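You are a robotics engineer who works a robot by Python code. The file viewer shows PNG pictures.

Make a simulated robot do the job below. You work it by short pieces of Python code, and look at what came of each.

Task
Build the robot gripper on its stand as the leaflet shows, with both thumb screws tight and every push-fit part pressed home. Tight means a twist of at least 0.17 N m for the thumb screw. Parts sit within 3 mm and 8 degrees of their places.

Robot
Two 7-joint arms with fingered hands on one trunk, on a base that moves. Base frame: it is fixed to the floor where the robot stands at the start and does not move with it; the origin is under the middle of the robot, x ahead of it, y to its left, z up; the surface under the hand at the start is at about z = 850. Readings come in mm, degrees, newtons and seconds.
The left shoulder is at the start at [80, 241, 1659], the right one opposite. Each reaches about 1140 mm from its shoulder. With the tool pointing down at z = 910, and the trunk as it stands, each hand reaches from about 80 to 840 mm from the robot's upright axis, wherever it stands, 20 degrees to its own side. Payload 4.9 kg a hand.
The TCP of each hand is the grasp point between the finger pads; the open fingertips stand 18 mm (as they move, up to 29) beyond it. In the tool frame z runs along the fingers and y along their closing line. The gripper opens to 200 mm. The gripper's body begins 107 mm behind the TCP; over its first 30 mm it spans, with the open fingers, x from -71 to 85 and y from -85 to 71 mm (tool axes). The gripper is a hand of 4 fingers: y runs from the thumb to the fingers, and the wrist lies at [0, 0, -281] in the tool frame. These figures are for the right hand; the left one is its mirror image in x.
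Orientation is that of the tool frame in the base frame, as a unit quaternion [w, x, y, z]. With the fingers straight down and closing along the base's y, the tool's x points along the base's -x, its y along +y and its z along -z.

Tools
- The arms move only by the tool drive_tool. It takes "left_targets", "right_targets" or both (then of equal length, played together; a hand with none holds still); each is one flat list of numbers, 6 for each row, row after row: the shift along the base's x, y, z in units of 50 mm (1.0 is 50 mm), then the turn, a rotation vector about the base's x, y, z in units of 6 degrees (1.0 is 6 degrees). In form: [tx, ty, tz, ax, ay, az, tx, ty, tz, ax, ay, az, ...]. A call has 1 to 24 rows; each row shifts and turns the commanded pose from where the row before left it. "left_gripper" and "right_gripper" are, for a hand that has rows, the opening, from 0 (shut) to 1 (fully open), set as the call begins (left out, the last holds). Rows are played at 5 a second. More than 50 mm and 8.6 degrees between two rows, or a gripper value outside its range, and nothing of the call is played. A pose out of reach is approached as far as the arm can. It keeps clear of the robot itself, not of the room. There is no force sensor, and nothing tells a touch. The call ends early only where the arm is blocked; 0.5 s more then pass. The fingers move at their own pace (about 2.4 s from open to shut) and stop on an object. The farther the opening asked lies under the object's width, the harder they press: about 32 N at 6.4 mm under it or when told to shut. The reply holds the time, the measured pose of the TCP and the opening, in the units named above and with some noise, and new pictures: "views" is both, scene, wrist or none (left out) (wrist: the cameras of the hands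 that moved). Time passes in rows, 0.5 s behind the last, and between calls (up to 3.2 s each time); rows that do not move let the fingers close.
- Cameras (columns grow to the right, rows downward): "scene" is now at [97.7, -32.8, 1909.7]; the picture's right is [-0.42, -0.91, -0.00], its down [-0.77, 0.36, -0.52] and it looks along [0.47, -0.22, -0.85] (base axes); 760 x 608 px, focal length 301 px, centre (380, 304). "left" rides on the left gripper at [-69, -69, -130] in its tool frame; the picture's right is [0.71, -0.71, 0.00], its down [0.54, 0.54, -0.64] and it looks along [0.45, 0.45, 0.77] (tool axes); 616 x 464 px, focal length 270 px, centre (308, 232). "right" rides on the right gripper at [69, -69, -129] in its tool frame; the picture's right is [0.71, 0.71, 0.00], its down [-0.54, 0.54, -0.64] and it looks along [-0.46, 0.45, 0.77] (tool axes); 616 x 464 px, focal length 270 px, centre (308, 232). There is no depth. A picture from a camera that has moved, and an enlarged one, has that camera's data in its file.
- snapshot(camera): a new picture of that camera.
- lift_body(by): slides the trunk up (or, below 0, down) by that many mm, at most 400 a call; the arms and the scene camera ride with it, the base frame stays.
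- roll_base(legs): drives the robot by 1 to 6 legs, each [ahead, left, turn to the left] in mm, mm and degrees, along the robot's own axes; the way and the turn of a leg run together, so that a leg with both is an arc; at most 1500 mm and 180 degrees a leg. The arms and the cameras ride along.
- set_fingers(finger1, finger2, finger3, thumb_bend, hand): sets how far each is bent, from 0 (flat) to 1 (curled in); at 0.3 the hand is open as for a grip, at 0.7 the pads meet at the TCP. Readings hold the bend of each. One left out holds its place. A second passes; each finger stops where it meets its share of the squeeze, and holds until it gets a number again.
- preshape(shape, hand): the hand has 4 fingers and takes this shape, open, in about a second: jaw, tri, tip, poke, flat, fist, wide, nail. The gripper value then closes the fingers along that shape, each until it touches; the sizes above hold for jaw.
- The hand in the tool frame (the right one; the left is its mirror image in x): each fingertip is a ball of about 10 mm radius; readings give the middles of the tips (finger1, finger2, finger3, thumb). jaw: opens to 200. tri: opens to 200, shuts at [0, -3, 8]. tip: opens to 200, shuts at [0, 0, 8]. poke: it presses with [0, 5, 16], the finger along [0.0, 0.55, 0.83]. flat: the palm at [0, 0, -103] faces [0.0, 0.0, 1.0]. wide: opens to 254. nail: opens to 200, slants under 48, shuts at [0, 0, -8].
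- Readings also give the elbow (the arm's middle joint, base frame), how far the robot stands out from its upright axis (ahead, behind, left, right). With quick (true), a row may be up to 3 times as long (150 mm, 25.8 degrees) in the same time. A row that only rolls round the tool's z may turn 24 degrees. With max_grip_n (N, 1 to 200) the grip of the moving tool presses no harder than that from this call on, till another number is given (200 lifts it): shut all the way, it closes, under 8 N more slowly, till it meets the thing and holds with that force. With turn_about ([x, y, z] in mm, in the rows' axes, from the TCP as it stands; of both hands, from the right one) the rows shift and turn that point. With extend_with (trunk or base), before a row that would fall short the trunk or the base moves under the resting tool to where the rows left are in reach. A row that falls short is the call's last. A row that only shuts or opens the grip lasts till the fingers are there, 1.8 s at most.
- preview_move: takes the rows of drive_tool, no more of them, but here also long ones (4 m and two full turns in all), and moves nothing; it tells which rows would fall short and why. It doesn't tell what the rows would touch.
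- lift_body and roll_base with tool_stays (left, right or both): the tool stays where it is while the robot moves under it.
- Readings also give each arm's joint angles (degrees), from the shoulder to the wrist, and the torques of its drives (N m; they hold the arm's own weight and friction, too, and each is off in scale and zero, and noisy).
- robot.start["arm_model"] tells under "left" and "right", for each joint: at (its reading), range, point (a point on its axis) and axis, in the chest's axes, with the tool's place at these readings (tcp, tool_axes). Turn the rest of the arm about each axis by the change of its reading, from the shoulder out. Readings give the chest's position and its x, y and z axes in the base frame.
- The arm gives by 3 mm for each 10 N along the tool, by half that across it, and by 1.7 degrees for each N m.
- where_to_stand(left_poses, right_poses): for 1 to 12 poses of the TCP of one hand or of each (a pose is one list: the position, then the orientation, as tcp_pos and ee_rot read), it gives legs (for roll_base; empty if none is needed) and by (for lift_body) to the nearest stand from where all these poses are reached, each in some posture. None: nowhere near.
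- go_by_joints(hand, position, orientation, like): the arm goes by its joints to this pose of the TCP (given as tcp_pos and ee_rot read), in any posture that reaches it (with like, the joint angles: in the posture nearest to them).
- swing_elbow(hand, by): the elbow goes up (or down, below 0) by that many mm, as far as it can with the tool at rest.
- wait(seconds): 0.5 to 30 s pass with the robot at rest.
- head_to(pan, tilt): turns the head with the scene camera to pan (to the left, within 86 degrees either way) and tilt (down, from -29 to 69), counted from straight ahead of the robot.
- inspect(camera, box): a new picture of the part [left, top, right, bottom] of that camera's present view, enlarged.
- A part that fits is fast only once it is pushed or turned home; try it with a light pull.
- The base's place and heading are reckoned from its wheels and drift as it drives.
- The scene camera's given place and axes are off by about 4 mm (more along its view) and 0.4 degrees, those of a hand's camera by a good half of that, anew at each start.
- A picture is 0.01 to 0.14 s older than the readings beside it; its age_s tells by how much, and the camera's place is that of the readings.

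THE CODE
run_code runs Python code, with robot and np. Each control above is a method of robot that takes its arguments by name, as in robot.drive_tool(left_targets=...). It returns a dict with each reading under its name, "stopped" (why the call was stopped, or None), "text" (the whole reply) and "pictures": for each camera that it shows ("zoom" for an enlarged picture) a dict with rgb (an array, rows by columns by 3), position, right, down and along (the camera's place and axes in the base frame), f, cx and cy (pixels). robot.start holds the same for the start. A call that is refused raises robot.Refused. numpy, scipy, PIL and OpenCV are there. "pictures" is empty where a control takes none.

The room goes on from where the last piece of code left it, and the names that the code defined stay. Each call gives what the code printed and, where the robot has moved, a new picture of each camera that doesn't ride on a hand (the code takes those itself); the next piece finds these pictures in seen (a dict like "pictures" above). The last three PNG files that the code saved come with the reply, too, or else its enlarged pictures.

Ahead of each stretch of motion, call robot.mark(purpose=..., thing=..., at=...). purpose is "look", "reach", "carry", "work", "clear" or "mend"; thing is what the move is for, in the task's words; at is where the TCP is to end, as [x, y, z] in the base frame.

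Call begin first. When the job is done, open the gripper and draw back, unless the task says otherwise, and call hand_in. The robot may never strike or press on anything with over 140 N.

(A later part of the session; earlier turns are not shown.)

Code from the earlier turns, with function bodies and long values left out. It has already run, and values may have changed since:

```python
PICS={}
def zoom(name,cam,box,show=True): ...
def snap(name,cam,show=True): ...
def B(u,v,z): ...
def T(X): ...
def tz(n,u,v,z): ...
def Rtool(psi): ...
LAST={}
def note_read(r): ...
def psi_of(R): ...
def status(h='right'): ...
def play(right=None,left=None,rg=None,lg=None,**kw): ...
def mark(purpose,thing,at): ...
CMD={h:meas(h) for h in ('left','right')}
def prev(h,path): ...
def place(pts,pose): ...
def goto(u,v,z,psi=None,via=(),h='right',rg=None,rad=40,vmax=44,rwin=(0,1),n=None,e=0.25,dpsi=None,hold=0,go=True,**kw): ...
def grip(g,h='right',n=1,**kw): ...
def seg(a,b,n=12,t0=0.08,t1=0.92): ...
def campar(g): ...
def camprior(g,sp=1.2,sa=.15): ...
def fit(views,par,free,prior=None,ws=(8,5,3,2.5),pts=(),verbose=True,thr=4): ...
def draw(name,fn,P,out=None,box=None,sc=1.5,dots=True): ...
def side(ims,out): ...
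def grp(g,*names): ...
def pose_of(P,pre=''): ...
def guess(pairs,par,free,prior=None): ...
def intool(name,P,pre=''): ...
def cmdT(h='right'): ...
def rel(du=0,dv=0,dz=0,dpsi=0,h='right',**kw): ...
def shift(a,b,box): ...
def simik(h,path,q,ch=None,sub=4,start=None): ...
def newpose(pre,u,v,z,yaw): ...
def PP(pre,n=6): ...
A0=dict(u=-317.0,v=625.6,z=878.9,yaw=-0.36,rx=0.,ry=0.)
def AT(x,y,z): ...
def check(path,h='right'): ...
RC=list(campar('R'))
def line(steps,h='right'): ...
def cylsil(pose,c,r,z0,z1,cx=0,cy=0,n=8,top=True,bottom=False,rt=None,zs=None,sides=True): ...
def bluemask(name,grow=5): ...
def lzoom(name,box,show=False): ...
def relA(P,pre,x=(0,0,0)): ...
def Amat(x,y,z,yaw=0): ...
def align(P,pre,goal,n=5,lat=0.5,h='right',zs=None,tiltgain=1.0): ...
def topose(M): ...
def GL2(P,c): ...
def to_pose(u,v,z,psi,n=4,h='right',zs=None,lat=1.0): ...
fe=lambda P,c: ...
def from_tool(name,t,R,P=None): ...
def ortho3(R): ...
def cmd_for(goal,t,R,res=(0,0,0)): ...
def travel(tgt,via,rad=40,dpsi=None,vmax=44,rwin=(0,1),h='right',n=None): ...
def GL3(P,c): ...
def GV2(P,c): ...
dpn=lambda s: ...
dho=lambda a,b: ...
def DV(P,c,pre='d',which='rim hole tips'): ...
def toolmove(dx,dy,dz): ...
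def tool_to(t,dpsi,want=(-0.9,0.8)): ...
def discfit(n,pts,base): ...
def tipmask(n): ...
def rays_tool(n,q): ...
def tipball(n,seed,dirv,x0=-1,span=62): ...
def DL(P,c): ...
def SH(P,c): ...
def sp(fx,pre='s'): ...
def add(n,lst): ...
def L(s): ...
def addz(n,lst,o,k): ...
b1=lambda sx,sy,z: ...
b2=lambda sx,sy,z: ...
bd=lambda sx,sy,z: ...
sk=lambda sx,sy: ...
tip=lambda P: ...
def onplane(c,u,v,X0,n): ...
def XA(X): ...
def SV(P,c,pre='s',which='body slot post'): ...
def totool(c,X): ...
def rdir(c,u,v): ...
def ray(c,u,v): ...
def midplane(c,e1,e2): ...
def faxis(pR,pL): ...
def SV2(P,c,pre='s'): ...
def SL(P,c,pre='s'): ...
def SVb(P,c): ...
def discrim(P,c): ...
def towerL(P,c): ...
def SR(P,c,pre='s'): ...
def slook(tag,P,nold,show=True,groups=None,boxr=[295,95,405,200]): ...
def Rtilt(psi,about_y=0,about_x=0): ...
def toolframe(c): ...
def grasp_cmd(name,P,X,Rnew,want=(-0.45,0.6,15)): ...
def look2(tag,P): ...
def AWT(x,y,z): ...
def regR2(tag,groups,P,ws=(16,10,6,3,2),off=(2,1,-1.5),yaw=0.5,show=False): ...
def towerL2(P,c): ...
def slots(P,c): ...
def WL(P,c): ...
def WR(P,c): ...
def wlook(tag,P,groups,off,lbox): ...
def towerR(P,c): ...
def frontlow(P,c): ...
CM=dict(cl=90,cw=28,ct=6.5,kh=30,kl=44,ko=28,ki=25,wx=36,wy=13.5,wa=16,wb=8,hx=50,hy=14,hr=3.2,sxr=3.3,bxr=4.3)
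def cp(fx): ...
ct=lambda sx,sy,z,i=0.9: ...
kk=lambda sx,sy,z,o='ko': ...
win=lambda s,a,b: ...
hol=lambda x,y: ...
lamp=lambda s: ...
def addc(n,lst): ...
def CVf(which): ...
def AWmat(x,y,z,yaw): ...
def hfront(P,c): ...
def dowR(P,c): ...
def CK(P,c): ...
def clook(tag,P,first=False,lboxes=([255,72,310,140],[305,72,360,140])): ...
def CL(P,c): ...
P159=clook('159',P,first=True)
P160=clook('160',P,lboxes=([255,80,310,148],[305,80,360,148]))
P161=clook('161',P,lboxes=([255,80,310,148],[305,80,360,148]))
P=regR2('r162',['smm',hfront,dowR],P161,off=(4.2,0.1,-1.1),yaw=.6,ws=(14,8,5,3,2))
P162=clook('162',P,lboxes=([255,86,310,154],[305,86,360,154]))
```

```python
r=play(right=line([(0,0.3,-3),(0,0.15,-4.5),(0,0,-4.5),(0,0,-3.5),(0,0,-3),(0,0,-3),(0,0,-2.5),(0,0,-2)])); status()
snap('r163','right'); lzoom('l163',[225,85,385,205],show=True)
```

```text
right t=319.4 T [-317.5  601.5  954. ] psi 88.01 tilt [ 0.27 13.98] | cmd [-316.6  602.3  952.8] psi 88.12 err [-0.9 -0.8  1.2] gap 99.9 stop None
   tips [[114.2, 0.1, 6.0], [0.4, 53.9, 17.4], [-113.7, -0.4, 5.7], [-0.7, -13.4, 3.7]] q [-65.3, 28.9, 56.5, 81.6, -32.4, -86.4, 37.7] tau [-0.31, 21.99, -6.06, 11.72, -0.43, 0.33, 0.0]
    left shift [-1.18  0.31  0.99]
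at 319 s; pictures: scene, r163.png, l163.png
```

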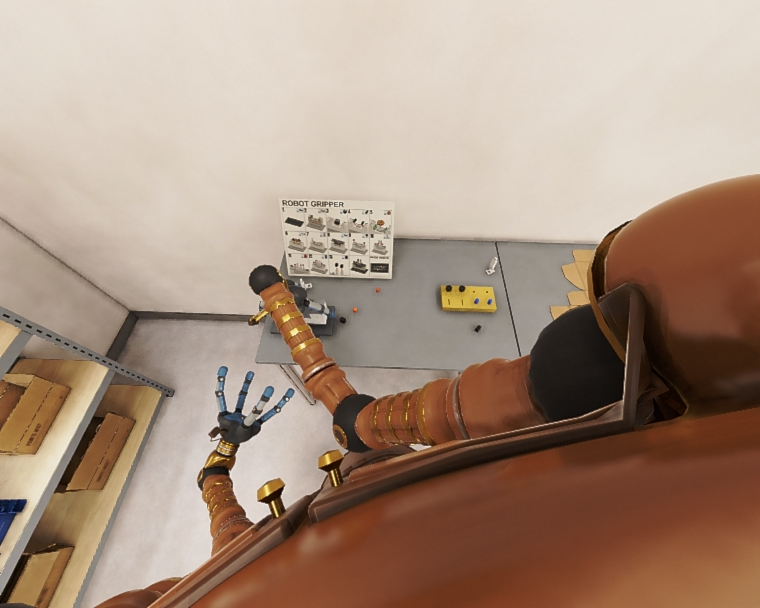

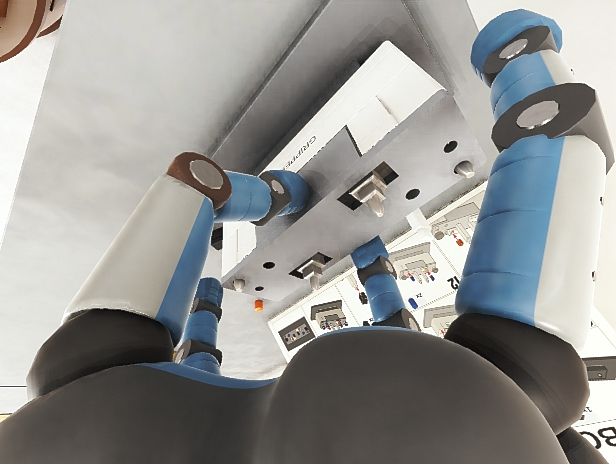

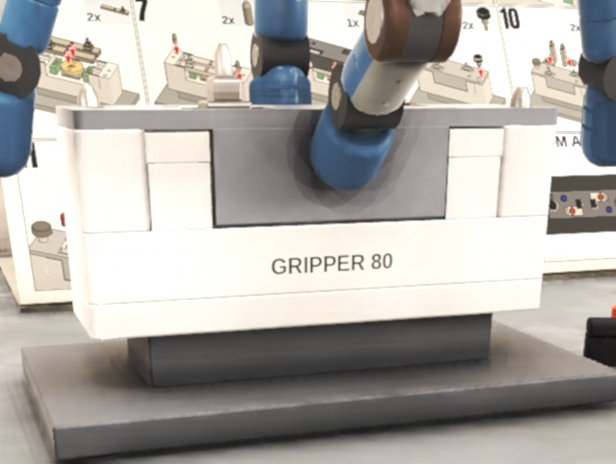

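```python
c0=cmdT()
mark('clear','cover',(c0[0],c0[1],1008))
r=robot.set_fingers(finger2=0.40,thumb_bend=0.56,hand='right'); note_read(r); print(r['time_s'],r['right_bend'],r['right_fingertips'])
r=play(right=rel(0,0,55,go=False,vmax=22)); status()
lzoom('l164',[235,88,375,168],show=True); snap('r164','right')
```

```text
320.7 [0.27, 0.42, 0.27, 0.56] [[114.2, 0.1, 6.0], [0.4, 77.4, 12.8], [-113.7, -0.4, 5.7], [-0.5, -44.3, 8.6]]
right t=321.9 T [-316.8  601.7 1009.5] psi 87.99 tilt [ 0.12 13.95] | cmd [-316.6  602.3 1007.8] psi 88.12 err [-0.2 -0.6  1.7] gap 107.2 stop None
   tips [[114.2, 0.1, 6.0], [0.8, 85.5, 8.0], [-113.7, -0.4, 5.7], [-0.5, -44.3, 8.6]] q [-65.5, 30.2, 55.0, 87.8, -33.3, -92.9, 35.4] tau [0.58, 22.63, -6.57, 10.74, -0.54, 0.17, 0.03]
    left shift [-0.96  0.83  0.99]
at 322 s; pictures: scene, l164.png, r164.png
```

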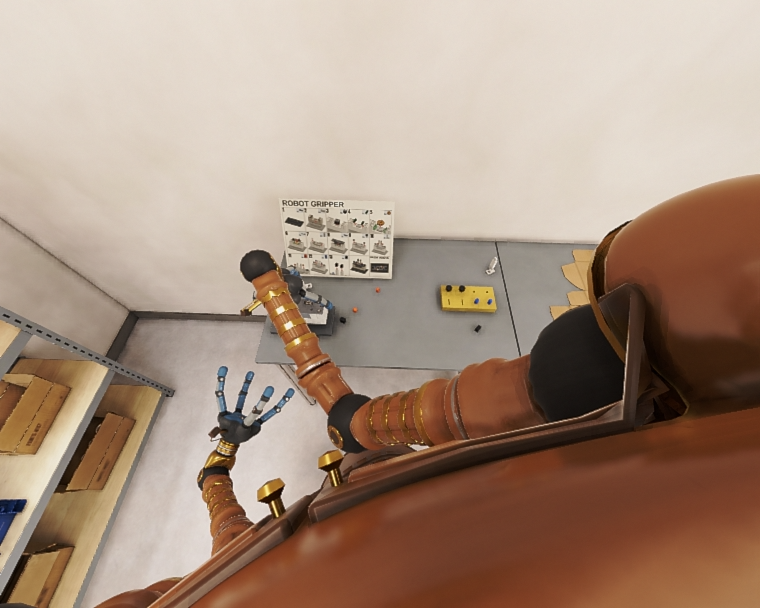

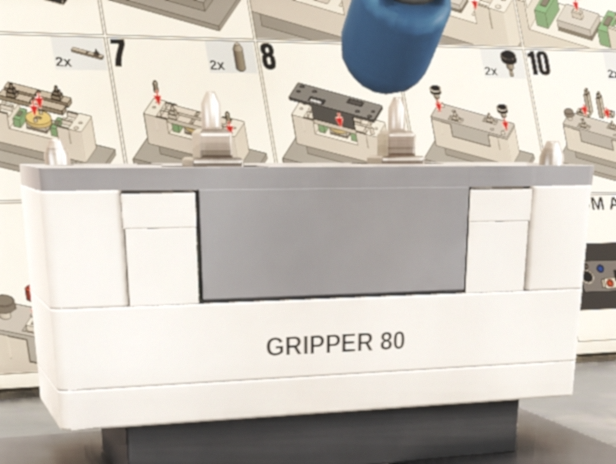

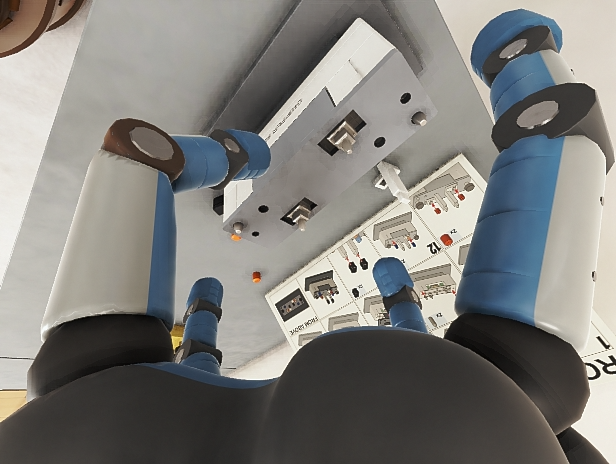

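```python
zoom('r164f','right',[360,150,430,215],show=False)
mark('reach','thumb screw',(223.7,757,900))
tgt=(B(224.5,756.5,926),Rtool(135))
path=travel(tgt,[(-230,612,1015),(50,690,975),(215,752,960)],rad=40,vmax=44,rwin=(0.1,0.8)); check(path); print(prev('right',path))
for p,R in path: print(T(p).round(0),round(psi_of(R)),end='; ')
print(simik('right',path,LAST['right_joint angles']).round(0)[::2])
```

```text
rows 17 q end [-10.  24.  58.  85. -20. -98. -67.] min margin [ 42.  81.  85.  43. 131.   9. 105.] max step 9.9 leaf 137.8
every row is in reach
[-307.  603. 1009.] 88; [-287.  606. 1010.] 88; [-257.  609. 1012.] 91; [-218.  617. 1012.] 95; [-176.  627. 1007.] 100; [-136.  638. 1002.] 104; [-95. 650. 996.] 109; [-54. 661. 990.] 113; [-14. 672. 984.] 118; [ 27. 684. 978.] 122; [ 67. 697. 974.] 126; [107. 711. 970.] 131; [147. 726. 966.] 134; [184. 740. 963.] 135; [210. 750. 951.] 135; [221. 755. 935.] 135; [224. 756. 926.] 135; [[ -65.   30.   55.   89.  -33.  -94.   34.]
 [ -65.   26.   57.   95.  -28.  -99.   27.]
 [ -62.   20.   60.  102.  -21. -102.   13.]
 [ -56.   16.   61.  104.  -15. -105.   -2.]
 [ -47.   15.   62.  104.  -12. -106.  -19.]
 [ -35.   16.   61.  101.  -13. -106.  -39.]
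 [ -22.   20.   59.   96.  -17. -105.  -57.]
 [ -12.   23.   58.   90.  -20. -102.  -65.]
 [ -10.   24.   58.   85.  -20.  -98.  -67.]]
at 322 s; pictures: scene, 907_zoom.png
```

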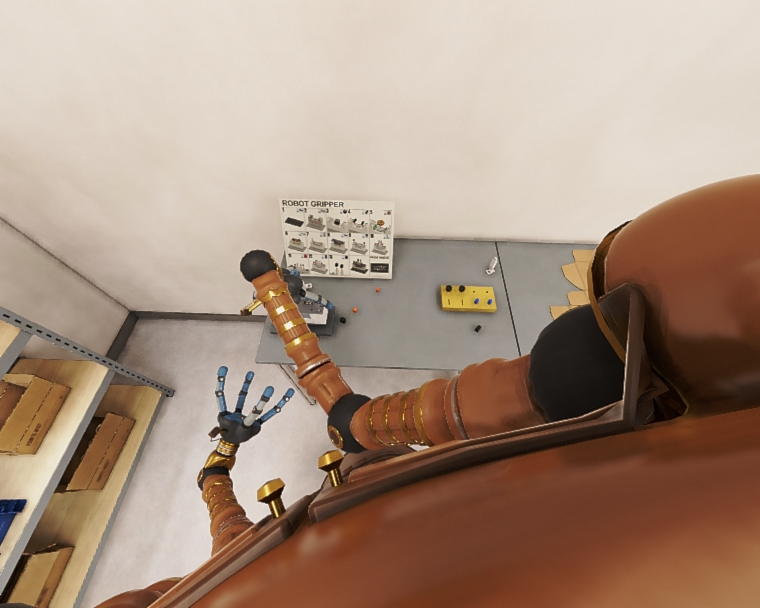

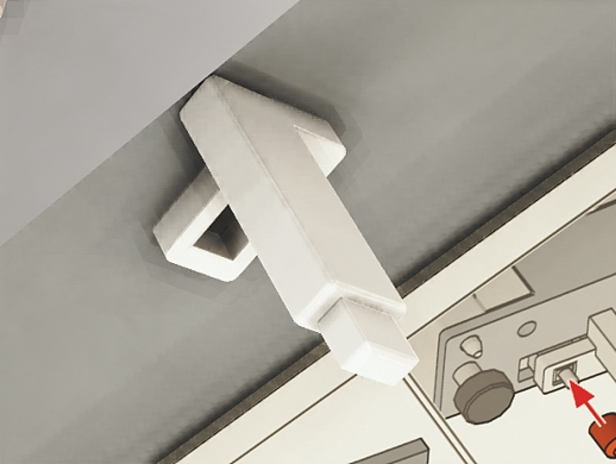

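```python
path=travel(tgt,[(-290,603,1022),(-200,618,1018),(50,690,975),(215,752,960)],rad=30,vmax=44,rwin=(0.1,0.8)); check(path)
r=play(right=path,rg=0.2); status()
snap('r165','right'); zoom('r165s','right',[255,140,365,235]); bluemask('r165s')
```

```text
rows 17 q end [-10.  24.  58.  85. -20. -98. -67.] min margin [ 42.  81.  85.  42. 131.   9. 105.] max step 10.0 leaf 137.8
right t=326.4 T [222.8 755.3 926.5] psi 134.82 tilt [-0.06  0.36] | cmd [224.5 756.5 926. ] psi 135.00 err [-1.7 -1.2  0.5] gap 40.1 stop None
   tips [[30.1, -0.1, 8.0], [-0.2, 29.9, 8.4], [-30.0, -0.6, 8.4], [-0.2, -29.4, 8.1]] q [-10.0, 23.5, 57.7, 85.7, -19.7, -97.8, -66.3] tau [-0.25, 19.07, -4.48, 11.08, -0.13, -0.24, 0.01]
at 326 s; pictures: scene, r165.png, r165s.png
```

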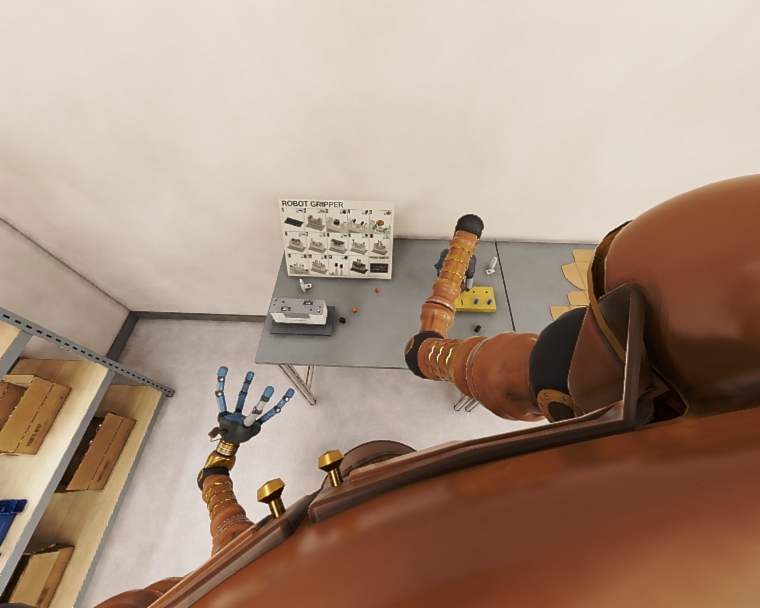

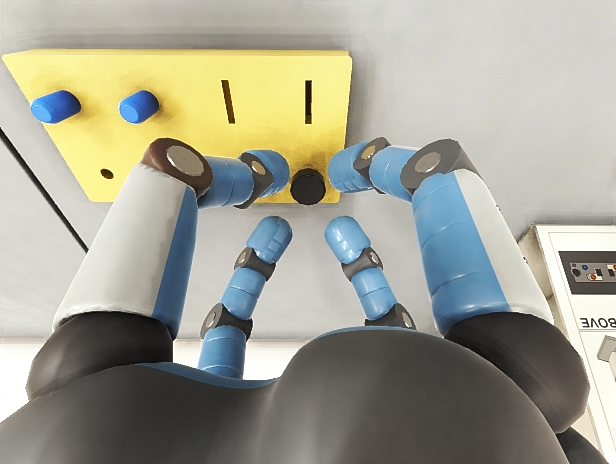

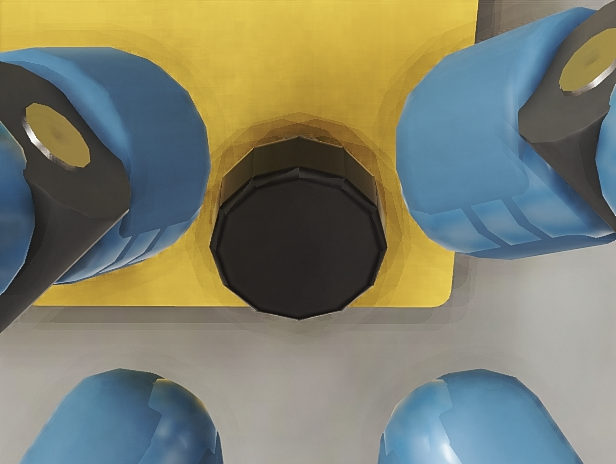

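```python
for uv in((308,80),(308,124),(225,80),(232,123),(107,174),(352,55),(340,204)): print(uv,tz('r165',*uv,871.5))
P=dict(nu=223.7,nv=757,nz=893,nR=12,nh=10,nyaw=0.)
def nv_(k,z): return lambda P: B(P['nu']+P['nR']*np.cos(np.radians(P['nyaw']+30*k)),P['nv']+P['nR']*np.sin(np.radians(P['nyaw']+30*k)),P['nz']-(1.0 if z else P['nh']-1))
prs=[('r165s',u,v,nv_(k,z)) for (u,v),k,z in [((300,319),3,1),((343,310),4,1),((374,283),5,1),((386,246),6,1),((257,310),2,1),((225,283),1,1),((210,246),0,1),((300,137),9,0),((345,146),8,0),((254,146),10,0),((300,168),9,1),((343,178),8,1),((255,178),10,1)]]
for nz in(892,893,894,895):
    P['nz']=nz; Q=guess(prs,P,['nu','nv','nR','nh','nyaw'])
```

```text
(308, 80) [223.5 693.1 871.5]
(308, 124) [223.5 718.7 871.5]
(225, 80) [272.8 693.  871.5]
(232, 123) [273.2 718.  871.5]
(107, 174) [372.7 754.9 871.5]
(352, 55) [198.7 680.6 871.5]
(340, 204) [197.8 781.8 871.5]
guess {'nu': 223.39, 'nv': 757.13, 'nR': 12.46, 'nh': 11.08, 'nyaw': 0.02} rms 0.90
guess {'nu': 223.39, 'nv': 756.51, 'nR': 12.38, 'nh': 11.03, 'nyaw': 0.02} rms 0.90
guess {'nu': 223.39, 'nv': 755.9, 'nR': 12.3, 'nh': 10.97, 'nyaw': 0.02} rms 0.90
guess {'nu': 223.39, 'nv': 755.28, 'nR': 12.23, 'nh': 10.91, 'nyaw': 0.02} rms 0.90
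at 326 s; pictures: none, as the robot has not moved
```

```python
g=grasp_cmd('r165s',{},B(223.39,755.9,889.3),Rtool(135),want=(-0.3,0.4,12.8)); print(g)
r=play(right=to_pose(g[0],g[1],g[2],135,n=4,lat=0.5)); status()
zoom('r166','right',[250,160,370,260],show=False)
r=grip(0,n=3,max_grip_n=18); status()
mark('carry','thumb screw',AT(-79,0,118))
r=play(right=line([(0,0,0),(0,0,4),(0,0,5)])); status()
zoom('r167','right',[250,160,370,260],show=False)
side([PICS[n]['rgb'] for n in('r166','r167')],'a167')
```

```text
[225.11293935 756.78213157 902.80929875]
right t=327.5 T [224.  757.2 901.9] psi 134.98 tilt [-0.13 -0.1 ] | cmd [225.1 756.8 902.8] psi 135.00 err [-1.1  0.5 -0.9] gap 40.1 stop None
   tips [[30.1, -0.1, 8.0], [-0.2, 29.9, 8.4], [-30.0, -0.6, 8.4], [-0.2, -29.4, 8.1]] q [-9.1, 23.3, 57.5, 82.4, -19.4, -95.0, -65.9] tau [-0.46, 19.11, -4.77, 11.32, -0.11, -0.18, 0.0]
right t=329.1 T [223.8 757.1 902.1] psi 134.98 tilt [-0.11  0.02] | cmd [225.1 756.8 902.8] psi 135.00 err [-1.3  0.3 -0.7] gap 19.5 stop None
   tips [[19.1, -0.3, 7.0], [-0.1, 18.7, 8.3], [-17.3, -0.2, 7.5], [-0.1, -19.0, 7.8]] q [-9.1, 23.3, 57.5, 82.5, -19.4, -95.0, -65.9] tau [0.05, 18.95, -4.65, 11.34, -0.2, -0.25, -0.05]
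right t=330.2 T [223.8 757.2 912.6] psi 134.98 tilt [-0.11  0.02] | cmd [225.1 756.8 911.8] psi 135.00 err [-1.3  0.5  0.8] gap 20.2 stop None
   tips [[19.1, -0.3, 7.0], [-0.3, 20.2, 7.8], [-18.6, -0.5, 7.9], [0.4, -18.1, 6.4]] q [-9.3, 23.3, 57.3, 83.8, -19.4, -96.3, -66.0] tau [0.33, 19.95, -5.17, 11.08, -0.28, -0.08, 0.02]
at 330 s; pictures: scene, a167.png
```

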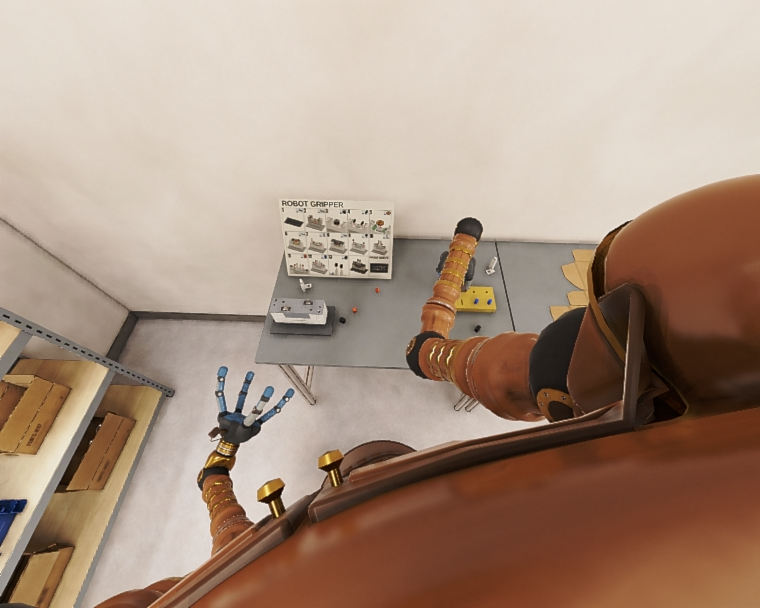

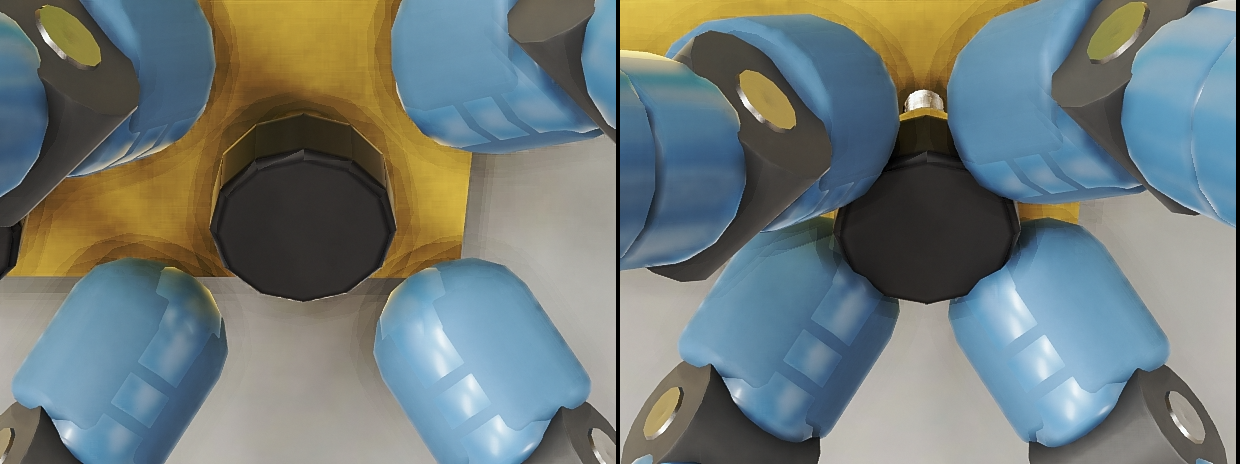

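```python
c0=cmdT(); e=AWT(-79,0,74.5)+np.array([0.0,-1.5,0]); e[2]=1009; print(e)
pre_=line([(0,0,7),(0,0,11)]); st=CMD['right']; CMD['right']=pre_[-1]
tgt=(B(*e),Rtool(224.2))
path=pre_+travel(tgt,[(c0[0]-5,c0[1],950),(0,690,960),(-220,680,1010),(-380,672,1015)],rad=35,vmax=44,rwin=(0.1,0.85)); CMD['right']=st; check(path)
for p,R in path: print(T(p).round(0),round(psi_of(R)),end='; ')
print(simik('right',path,LAST['right_joint angles']).round(0)[::2])
```

```text
[-395.99110101  625.28573217 1009.        ]
rows 21 q end [-39.  41.  27.  61. -17. -98. -92.] min margin [ 68.  82.  90.  51. 144.   8.  76.] max step 6.9 leaf 47.4
[225. 757. 919.] 135; [225. 757. 930.] 135; [220. 756. 938.] 135; [204. 752. 947.] 135; [178. 744. 952.] 138; [142. 733. 954.] 144; [100. 720. 955.] 151; [ 59. 708. 957.] 158; [ 17. 696. 960.] 165; [-26. 689. 966.] 172; [-68. 687. 976.] 179; [-111.  685.  985.] 187; [-153.  683.  995.] 194; [-196.  681. 1004.] 201; [-239.  679. 1010.] 208; [-283.  677. 1012.] 215; [-326.  675. 1013.] 221; [-363.  669. 1014.] 224; [-384.  651. 1012.] 224; [-393.  634. 1010.] 224; [-396.  625. 1009.] 224; [[  -9.   24.   57.   84.  -20.  -97.  -66.]
 [ -10.   24.   57.   87.  -20. -100.  -66.]
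 [ -16.   22.   56.   91.  -18. -103.  -64.]
 [ -24.   18.   53.   94.  -15. -105.  -66.]
 [ -31.   16.   49.   96.  -13. -106.  -69.]
 [ -33.   19.   44.   93.  -14. -107.  -75.]
 [ -35.   24.   39.   88.  -16. -107.  -83.]
 [ -35.   30.   33.   80.  -17. -106.  -90.]
 [ -35.   38.   29.   67.  -17. -101.  -96.]
 [ -37.   42.   27.   60.  -18.  -98.  -94.]
 [ -39.   41.   27.   61.  -17.  -98.  -92.]]
at 330 s; pictures: none, as the robot has not moved
```

```python
st=CMD['right']; CMD['right']=pre_[-1]
path=pre_+travel(tgt,[(c0[0]-5,c0[1],950),(0,690,960),(-220,680,1010),(-375,668,1022),(-395,632,1021)],rad=30,vmax=44,rwin=(0.1,0.85)); CMD['right']=st; check(path)
r=play(right=path); status()
snap('r168','right'); zoom('r168z','right',[270,140,350,250],show=False)
lzoom('l168',[222,55,292,125],show=False)
side([PICS[n]['rgb'] for n in('r168z','l168')],'a168')
```

```text
rows 21 q end [-39.  41.  27.  61. -17. -98. -92.] min margin [ 68.  82.  90.  51. 144.   8.  76.] max step 6.5 leaf 47.7
right t=335.5 T [-397.1  625.6 1008.6] psi 224.14 tilt [-0.12 -0.23] | cmd [-396.   625.3 1009. ] psi 224.20 err [-1.1  0.3 -0.4] gap 19.5 stop None
   tips [[18.6, 0.4, 7.1], [0.7, 18.7, 7.0], [-18.6, -0.5, 7.9], [0.1, -17.5, 7.7]] q [-39.9, 40.4, 28.3, 62.0, -17.7, -98.3, -92.0] tau [0.69, 31.77, -3.77, 11.15, -0.31, -0.12, -0.09]
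    left shift [-1.25  0.3   0.99]
at 335 s; pictures: scene, r168.png, a168.png
```

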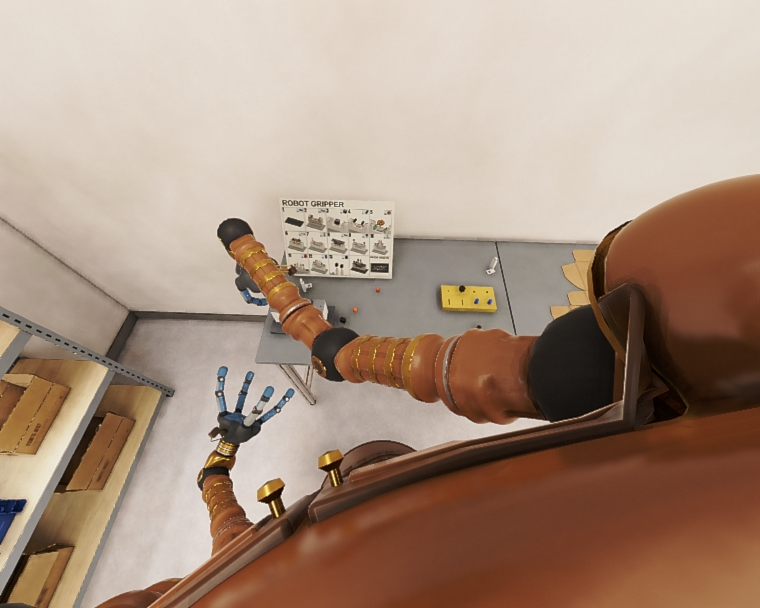

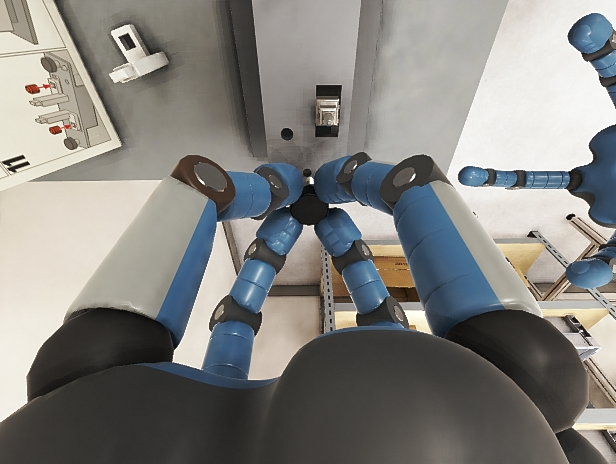

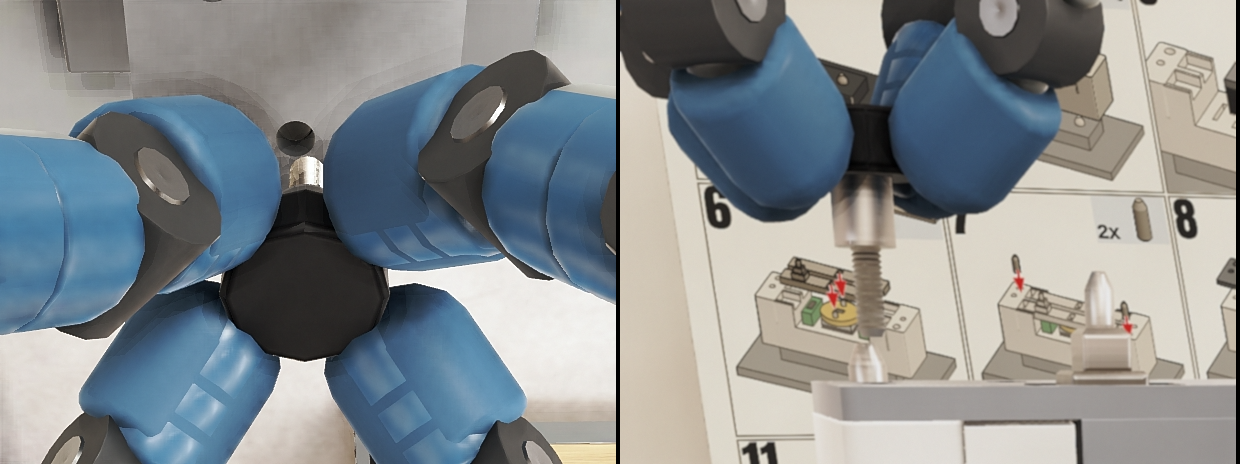

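```python
def setcover(P):
    P=dict(P); P.update(CM); t=AT(0,0,68.5); P.update(newpose('c',t[0],t[1],t[2],A0['yaw'])); return P
P=setcover(P162); P.update(campar('R')); P['R_c']=.5; grp('R','r168','r168z')
P=guess([('r168z',296,138,cp(hol(-79,0))),('r168',287,134,cp(lamp(-1)))],P,RC[:3],camprior('R',3,.1))
off=T(np.array([P[k] for k in RC[:3]])); print(off)
def cedges(P,c): return [place(seg((-70,s*28,5.9),(10,s*28,5.9),14),pose_of(P,'c')) for s in(1,-1)]
P=regR2('r169',[CVf('sm'),CVf('lm wm'),cedges],P,off=off,yaw=.5,ws=(10,8,5,3,2),show=True)
zoom('r169n','right',[285,162,333,232],show=False); grp('R','r169n'); bluemask('r169n',3)
lzoom('l169',[232,72,276,122]); bluemask('l169',3)
side([PICS[n]['rgb'] for n in('r169n','l169')],'a169'); P169=P
```

```text
guess {'R_x': 1.81, 'R_y': 0.07, 'R_z': 0.02} rms 0.10
[-0.88534979  1.57586554  0.02019829]
R_x=1.90(0.45), R_y=0.22(0.38), R_z=-1.20(0.23), R_a=0.03(0.12), R_b=-0.05(0.14), R_c=0.59(0.05)
    ['r169_0 16/16 med 0.24', 'r169_1 40/40 med 0.27', 'r169_2 28/28 med 0.02']
    cam corr T [-1.06  1.59 -1.2 ]
    left shift [-1.25  0.28  0.99]
at 335 s; pictures: reg.png, a169.png
```

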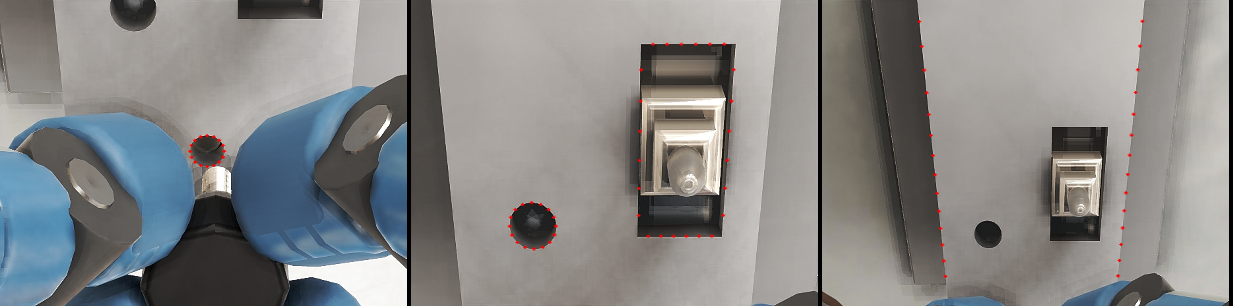

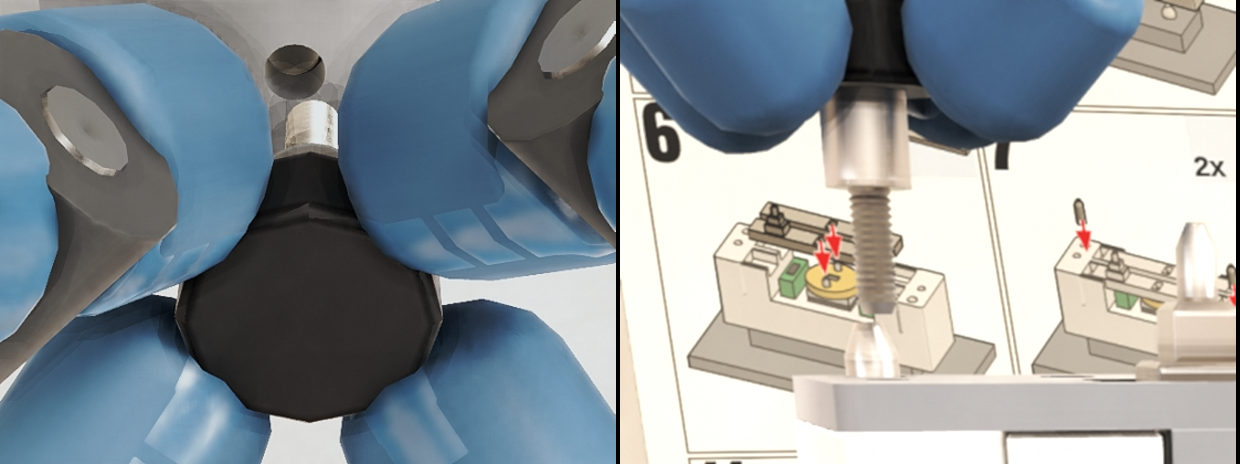

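```python
P=dict(P169); P.update(newpose('n',-396,625,960,15.)); P.update(nL=14.,nC=25.,nH=36.,nr=2.85,ncr=5.6,nR=12.3)
def npt(f): return lambda P: place(f(P) if callable(f) else f,pose_of(P,'n'))
def hv(k,top=1): return npt(lambda P:(P['nR']*np.cos(np.radians(30*k)),P['nR']*np.sin(np.radians(30*k)),P['nH']-1 if top else P['nC']+1))
P['nyaw']=0.
prs=[('l169',257,316,npt((0,0,0))),('l169',251,188,npt(lambda P:(0,0,P['nL']))),('l169',245,96,npt(lambda P:(0,0,P['nC']))),
 ('r169n',309,204,hv(0)),('r169n',310,421,hv(6)),('r169n',176,317,hv(3)),('r169n',442,318,hv(9)),('r169n',309,151,hv(0,0)),('r169n',313,100,npt((2.8,0,1.2)))]
P=guess(prs,P,PP('n')+['nL','nC','nH'],{'nrx':(0,3),'nry':(0,3)})
def NR(P,c):
    ps=pose_of(P,'n'); return cylsil(ps,c,P['nr'],1.5,7,n=6,top=False)+[place(np.array([(P['nR']*np.cos(a)*(1-t)+P['nR']*np.cos(a+np.pi/6)*t,P['nR']*np.sin(a)*(1-t)+P['nR']*np.sin(a+np.pi/6)*t,P['nH']-1) for t in(.2,.5,.8)]),ps) for a in np.radians([90,150,180,240])]
def NL(P,c):
    ps=pose_of(P,'n'); return cylsil(ps,c,P['nr'],2,P['nL']-1,n=8,top=False)+cylsil(ps,c,P['ncr'],P['nL']+1,P['nC']-3,n=6,top=False)
P=fit([('r169n',NR),('l169',NL)],P,PP('n')+['nr','ncr'],{'nrx':(0,3),'nry':(0,3)},ws=(5,4,3),pts=[p+(1.5,) for p in prs])
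print(relA(P,'n'),relA(P,'n',(0,0,P['nH'])))
side([draw('r169n',NR,P,sc=1),draw('l169',NL,P,sc=1)],'a169'); P170=P
tN,RN=intool('r169n',P,'n'); print(tN.round(2),(tN+RN@np.array([0,0,P['nH']])).round(2))
```

```text
guess {'nu': -397.12, 'nv': 624.17, 'nz': 961.46, 'nyaw': 0.02, 'nrx': -1.09, 'nry': 0.68, 'nL': 16.14, 'nC': 27.58, 'nH': 39.19} rms 0.99
nu=-397.15(0.07), nv=624.50(0.07), nz=961.48(0.09), nyaw=-0.12(0.35), nrx=-0.59(0.17), nry=0.58(0.19), nr=2.64(0.05), ncr=5.90(0.04)
    ['r169n 9/24 med 0.45', 'l169 27/28 med 0.25']
[-80.14  -1.6   82.58] [-79.74  -1.2  121.76]
[-0.35  0.68 47.25] [-0.34  0.35  8.06]
at 335 s; pictures: a169.png
```

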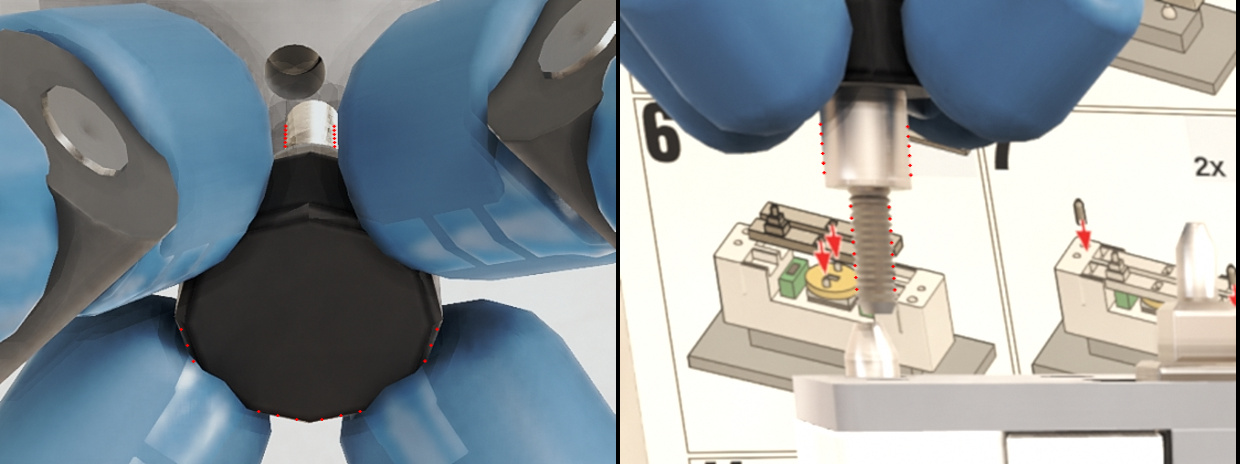

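```python
NM={k:P170[k] for k in('nL','nC','nH','nr','ncr','nR')}
d=AT(-79,0,75.7)-T(place((0,0,0),pose_of(P170,'n'))); print(d); d[:2]*=0.8
r=play(right=line([(d[0]*.5,d[1]*.5,d[2]*.3),(d[0]*.5,d[1]*.5,d[2]*.4),(0,0,d[2]*.3)])); status()
def nlook(tag,P,groups,off,lbox,rbox=[285,162,333,232]):
    P=regR2('r'+tag,groups,P,off=off,yaw=.55,ws=(14,8,5,3,2))
    zoom('r%sn'%tag,'right',rbox,show=False); grp('R','r%sn'%tag); bluemask('r%sn'%tag,3)
    lzoom('l'+tag,lbox); bluemask('l'+tag,3)
    P.update(zip(PP('n'),from_tool('r%sn'%tag,tN,RN,P))); print('pred',relA(P,'n'))
    P=fit([('r%sn'%tag,NR),('l'+tag,NL)],P,['nu','nv'],ws=(5,3)); print('fit',relA(P,'n'))
    side([draw('r%sn'%tag,NR,P,sc=1),draw('l'+tag,NL,P,sc=1)],'a'+tag); return P
P171=nlook('171',P170,[CVf('lm wm'),cedges],(-1,1.6,-1.2),[232,72,276,122])
```

```text
[ 1.15018399  1.59320554 -6.88034888]
right t=336.4 T [-396.1  626.  1003.2] psi 224.14 tilt [-0.12 -0.23] | cmd [-395.1  626.6 1002.1] psi 224.20 err [-1.  -0.5  1.1] gap 19.5 stop None
   tips [[18.6, 0.4, 7.1], [0.7, 18.7, 7.0], [-18.6, -0.5, 7.9], [0.1, -17.5, 7.7]] q [-39.5, 40.5, 28.2, 60.9, -17.7, -97.4, -92.0] tau [-0.17, 31.04, -3.58, 11.67, -0.18, -0.13, -0.01]
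R_x=1.25(0.44), R_y=0.18(0.43), R_z=-0.58(0.22), R_a=-0.05(0.14), R_b=-0.02(0.14), R_c=0.61(0.06)
    ['r171_0 40/40 med 0.31', 'r171_1 27/28 med 0.14']
    cam corr T [-0.72  1.03 -0.58]
    left shift [-0.81  0.09  0.99]
pred [-79.49   0.91  76.2 ]
nu=-396.52(0.04), nv=627.00(0.04)
    ['r171n 10/24 med 0.33', 'l171 28/28 med 0.78']
fit [-79.52   0.9   76.2 ]
at 336 s; pictures: scene, a171.png
```

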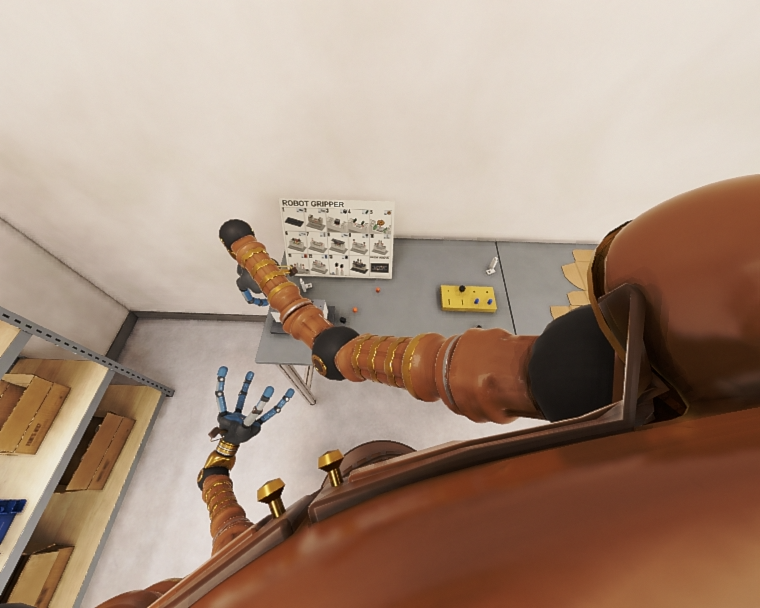

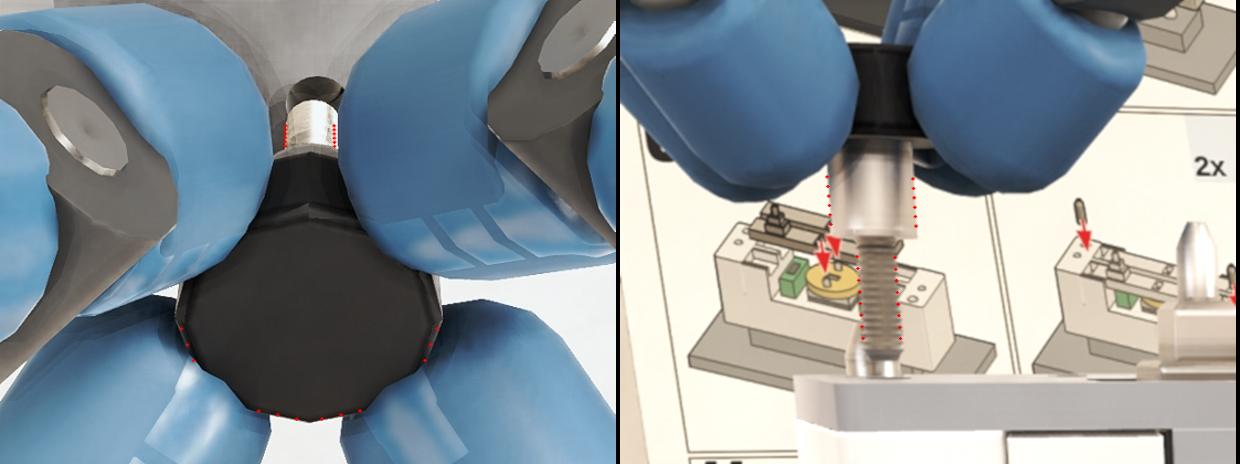

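```python
mark('work','thumb screw',AT(-79,0,105))
r=play(right=line([(0.4,-0.5,-1),(0,0,-2.5),(0,0,-3),(0,0,-2.5),(0,0,-2)])); status()
lzoom('l172',[232,72,276,122]); zoom('r172','right',[285,162,333,232],show=False); print(shift('l171','l172',(205,140,300,245)),shift('r171n','r172',(200,200,420,420)))
side([PICS[n]['rgb'] for n in('r172','l172')],'a172')
```

```text
right t=337.9 T [-395.9  625.7  991.9] psi 224.14 tilt [-0.12 -0.23] | cmd [-394.7  626.1  991.1] psi 224.20 err [-1.3 -0.3  0.8] gap 19.5 stop None
   tips [[18.6, 0.4, 7.1], [0.7, 18.7, 7.0], [-18.6, -0.5, 7.9], [0.1, -17.5, 7.7]] q [-39.4, 40.1, 28.1, 60.0, -17.4, -96.1, -91.8] tau [-0.42, 30.62, -3.47, 11.39, -0.14, -0.27, -0.06]
    left shift [-1.03  0.01  0.99]
[14.53 86.54  0.91] [-0.18  0.13  1.  ]
at 338 s; pictures: scene, a172.png
```

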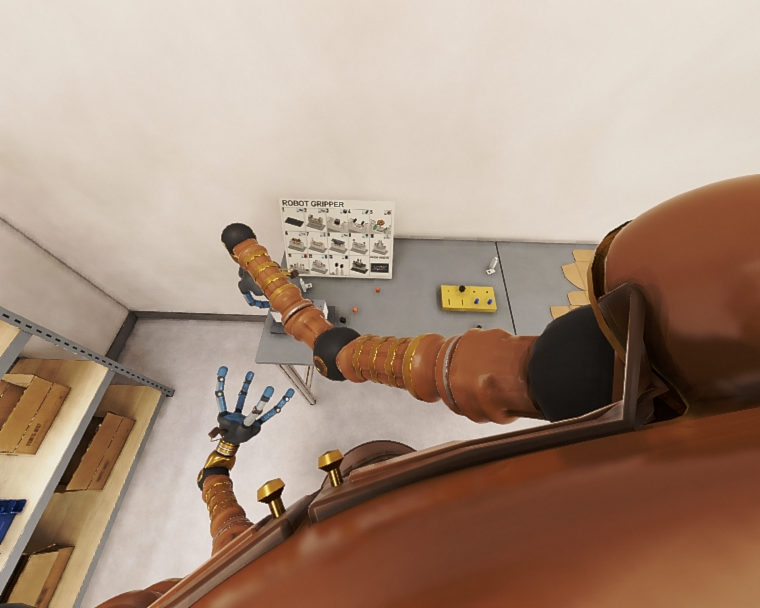

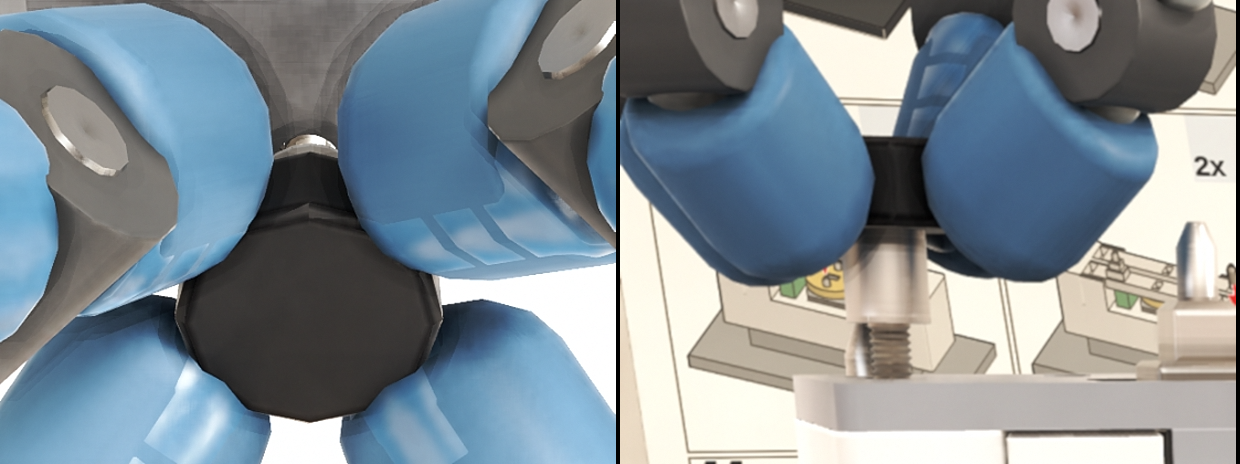

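```python
import inspect as _ins
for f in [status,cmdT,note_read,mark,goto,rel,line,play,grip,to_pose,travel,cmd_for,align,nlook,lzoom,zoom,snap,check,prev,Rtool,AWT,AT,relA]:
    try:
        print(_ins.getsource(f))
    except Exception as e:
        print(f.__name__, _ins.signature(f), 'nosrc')
status()
```

```text
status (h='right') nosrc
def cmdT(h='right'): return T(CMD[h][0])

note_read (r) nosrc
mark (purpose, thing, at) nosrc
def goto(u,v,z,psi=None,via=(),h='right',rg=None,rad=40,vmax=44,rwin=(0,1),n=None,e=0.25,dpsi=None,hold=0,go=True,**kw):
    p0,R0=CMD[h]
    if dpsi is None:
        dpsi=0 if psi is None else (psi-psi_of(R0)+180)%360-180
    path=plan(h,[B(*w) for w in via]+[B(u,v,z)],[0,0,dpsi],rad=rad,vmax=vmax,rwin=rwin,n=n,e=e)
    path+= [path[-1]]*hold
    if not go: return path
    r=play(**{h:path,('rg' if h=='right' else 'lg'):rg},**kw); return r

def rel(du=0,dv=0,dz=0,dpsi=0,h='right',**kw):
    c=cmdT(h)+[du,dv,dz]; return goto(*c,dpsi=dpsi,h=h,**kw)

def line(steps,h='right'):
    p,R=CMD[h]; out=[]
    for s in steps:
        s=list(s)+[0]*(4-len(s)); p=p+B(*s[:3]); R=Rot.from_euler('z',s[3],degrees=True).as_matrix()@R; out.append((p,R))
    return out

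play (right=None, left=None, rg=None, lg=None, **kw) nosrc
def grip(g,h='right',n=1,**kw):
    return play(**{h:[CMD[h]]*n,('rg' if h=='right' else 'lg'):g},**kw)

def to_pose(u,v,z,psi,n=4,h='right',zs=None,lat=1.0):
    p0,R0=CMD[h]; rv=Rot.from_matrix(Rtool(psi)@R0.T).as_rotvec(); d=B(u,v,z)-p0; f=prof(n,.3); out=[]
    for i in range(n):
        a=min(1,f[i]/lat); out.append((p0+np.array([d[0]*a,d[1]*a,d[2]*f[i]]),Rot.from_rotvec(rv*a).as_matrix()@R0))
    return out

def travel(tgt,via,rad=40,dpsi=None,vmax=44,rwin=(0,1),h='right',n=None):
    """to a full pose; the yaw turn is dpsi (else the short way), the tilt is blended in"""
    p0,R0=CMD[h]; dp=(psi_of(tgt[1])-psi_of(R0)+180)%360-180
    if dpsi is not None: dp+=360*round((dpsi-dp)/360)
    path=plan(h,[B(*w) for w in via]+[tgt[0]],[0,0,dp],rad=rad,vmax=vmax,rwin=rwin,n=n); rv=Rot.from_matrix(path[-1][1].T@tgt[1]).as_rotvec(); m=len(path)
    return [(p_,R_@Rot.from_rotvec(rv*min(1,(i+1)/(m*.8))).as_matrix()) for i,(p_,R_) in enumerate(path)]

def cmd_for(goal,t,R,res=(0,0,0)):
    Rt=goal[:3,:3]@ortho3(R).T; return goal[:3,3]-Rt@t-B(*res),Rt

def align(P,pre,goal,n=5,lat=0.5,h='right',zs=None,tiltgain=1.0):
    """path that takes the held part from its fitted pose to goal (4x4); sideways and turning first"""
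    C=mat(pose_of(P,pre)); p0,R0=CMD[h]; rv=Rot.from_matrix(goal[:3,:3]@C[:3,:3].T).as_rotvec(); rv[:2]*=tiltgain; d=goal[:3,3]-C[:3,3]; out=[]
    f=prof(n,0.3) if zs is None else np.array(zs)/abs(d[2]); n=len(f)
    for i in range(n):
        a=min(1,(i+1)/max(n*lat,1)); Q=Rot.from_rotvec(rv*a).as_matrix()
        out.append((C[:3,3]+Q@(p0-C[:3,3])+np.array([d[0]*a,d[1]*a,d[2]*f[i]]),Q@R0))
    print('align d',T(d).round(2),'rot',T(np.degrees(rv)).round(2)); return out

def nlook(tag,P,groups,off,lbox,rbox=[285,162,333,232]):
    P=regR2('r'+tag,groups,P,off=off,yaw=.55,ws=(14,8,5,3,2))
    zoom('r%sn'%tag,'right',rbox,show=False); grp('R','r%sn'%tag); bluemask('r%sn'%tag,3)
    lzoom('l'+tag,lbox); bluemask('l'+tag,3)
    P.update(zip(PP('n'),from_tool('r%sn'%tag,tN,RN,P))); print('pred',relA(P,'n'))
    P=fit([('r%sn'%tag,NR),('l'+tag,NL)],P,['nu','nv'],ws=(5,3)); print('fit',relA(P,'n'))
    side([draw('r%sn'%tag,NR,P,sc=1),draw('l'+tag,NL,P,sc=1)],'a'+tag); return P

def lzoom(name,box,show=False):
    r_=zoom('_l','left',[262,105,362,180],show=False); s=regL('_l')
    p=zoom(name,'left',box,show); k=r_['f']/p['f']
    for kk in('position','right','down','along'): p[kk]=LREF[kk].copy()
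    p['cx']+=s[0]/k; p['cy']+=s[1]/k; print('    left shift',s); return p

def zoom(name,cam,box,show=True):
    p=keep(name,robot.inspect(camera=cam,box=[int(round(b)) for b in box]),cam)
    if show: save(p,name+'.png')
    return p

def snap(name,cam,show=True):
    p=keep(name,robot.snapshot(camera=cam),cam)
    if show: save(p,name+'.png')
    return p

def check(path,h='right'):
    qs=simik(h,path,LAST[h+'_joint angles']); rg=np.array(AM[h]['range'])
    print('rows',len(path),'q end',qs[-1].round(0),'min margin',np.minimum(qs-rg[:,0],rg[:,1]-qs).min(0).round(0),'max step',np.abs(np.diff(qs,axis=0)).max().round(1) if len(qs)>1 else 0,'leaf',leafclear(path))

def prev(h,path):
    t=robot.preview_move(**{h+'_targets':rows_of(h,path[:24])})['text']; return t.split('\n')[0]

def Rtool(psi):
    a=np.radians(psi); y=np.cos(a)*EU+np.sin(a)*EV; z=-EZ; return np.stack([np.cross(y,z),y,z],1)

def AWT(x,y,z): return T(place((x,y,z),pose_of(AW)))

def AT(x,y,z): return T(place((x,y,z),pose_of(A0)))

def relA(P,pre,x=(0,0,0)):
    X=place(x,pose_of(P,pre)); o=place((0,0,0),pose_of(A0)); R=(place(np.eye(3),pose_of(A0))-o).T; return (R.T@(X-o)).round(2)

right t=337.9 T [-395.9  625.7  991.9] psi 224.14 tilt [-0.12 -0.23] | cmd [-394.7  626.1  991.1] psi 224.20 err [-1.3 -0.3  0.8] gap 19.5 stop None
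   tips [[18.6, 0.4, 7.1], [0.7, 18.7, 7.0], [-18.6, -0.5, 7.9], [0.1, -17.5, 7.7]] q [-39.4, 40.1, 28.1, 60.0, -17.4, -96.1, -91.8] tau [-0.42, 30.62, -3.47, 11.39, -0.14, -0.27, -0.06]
at 338 s; pictures: none, as the robot has not moved
```

```python
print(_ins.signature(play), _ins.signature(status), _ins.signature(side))
print(LAST.keys())
lzoom('l186',[225,62,285,122],show=True)
snap('r186','right')
snap('l186f','left')
```

```text
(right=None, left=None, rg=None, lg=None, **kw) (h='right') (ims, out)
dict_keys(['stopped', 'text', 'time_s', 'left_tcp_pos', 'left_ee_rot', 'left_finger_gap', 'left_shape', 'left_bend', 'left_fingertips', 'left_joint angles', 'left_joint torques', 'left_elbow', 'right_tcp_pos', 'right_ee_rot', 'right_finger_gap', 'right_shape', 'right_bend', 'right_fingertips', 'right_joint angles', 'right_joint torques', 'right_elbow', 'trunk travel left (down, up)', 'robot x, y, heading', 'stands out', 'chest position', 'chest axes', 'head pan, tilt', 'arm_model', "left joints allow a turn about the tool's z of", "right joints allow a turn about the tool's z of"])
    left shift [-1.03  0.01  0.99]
at 338 s; pictures: l186.png, r186.png, l186f.png
```

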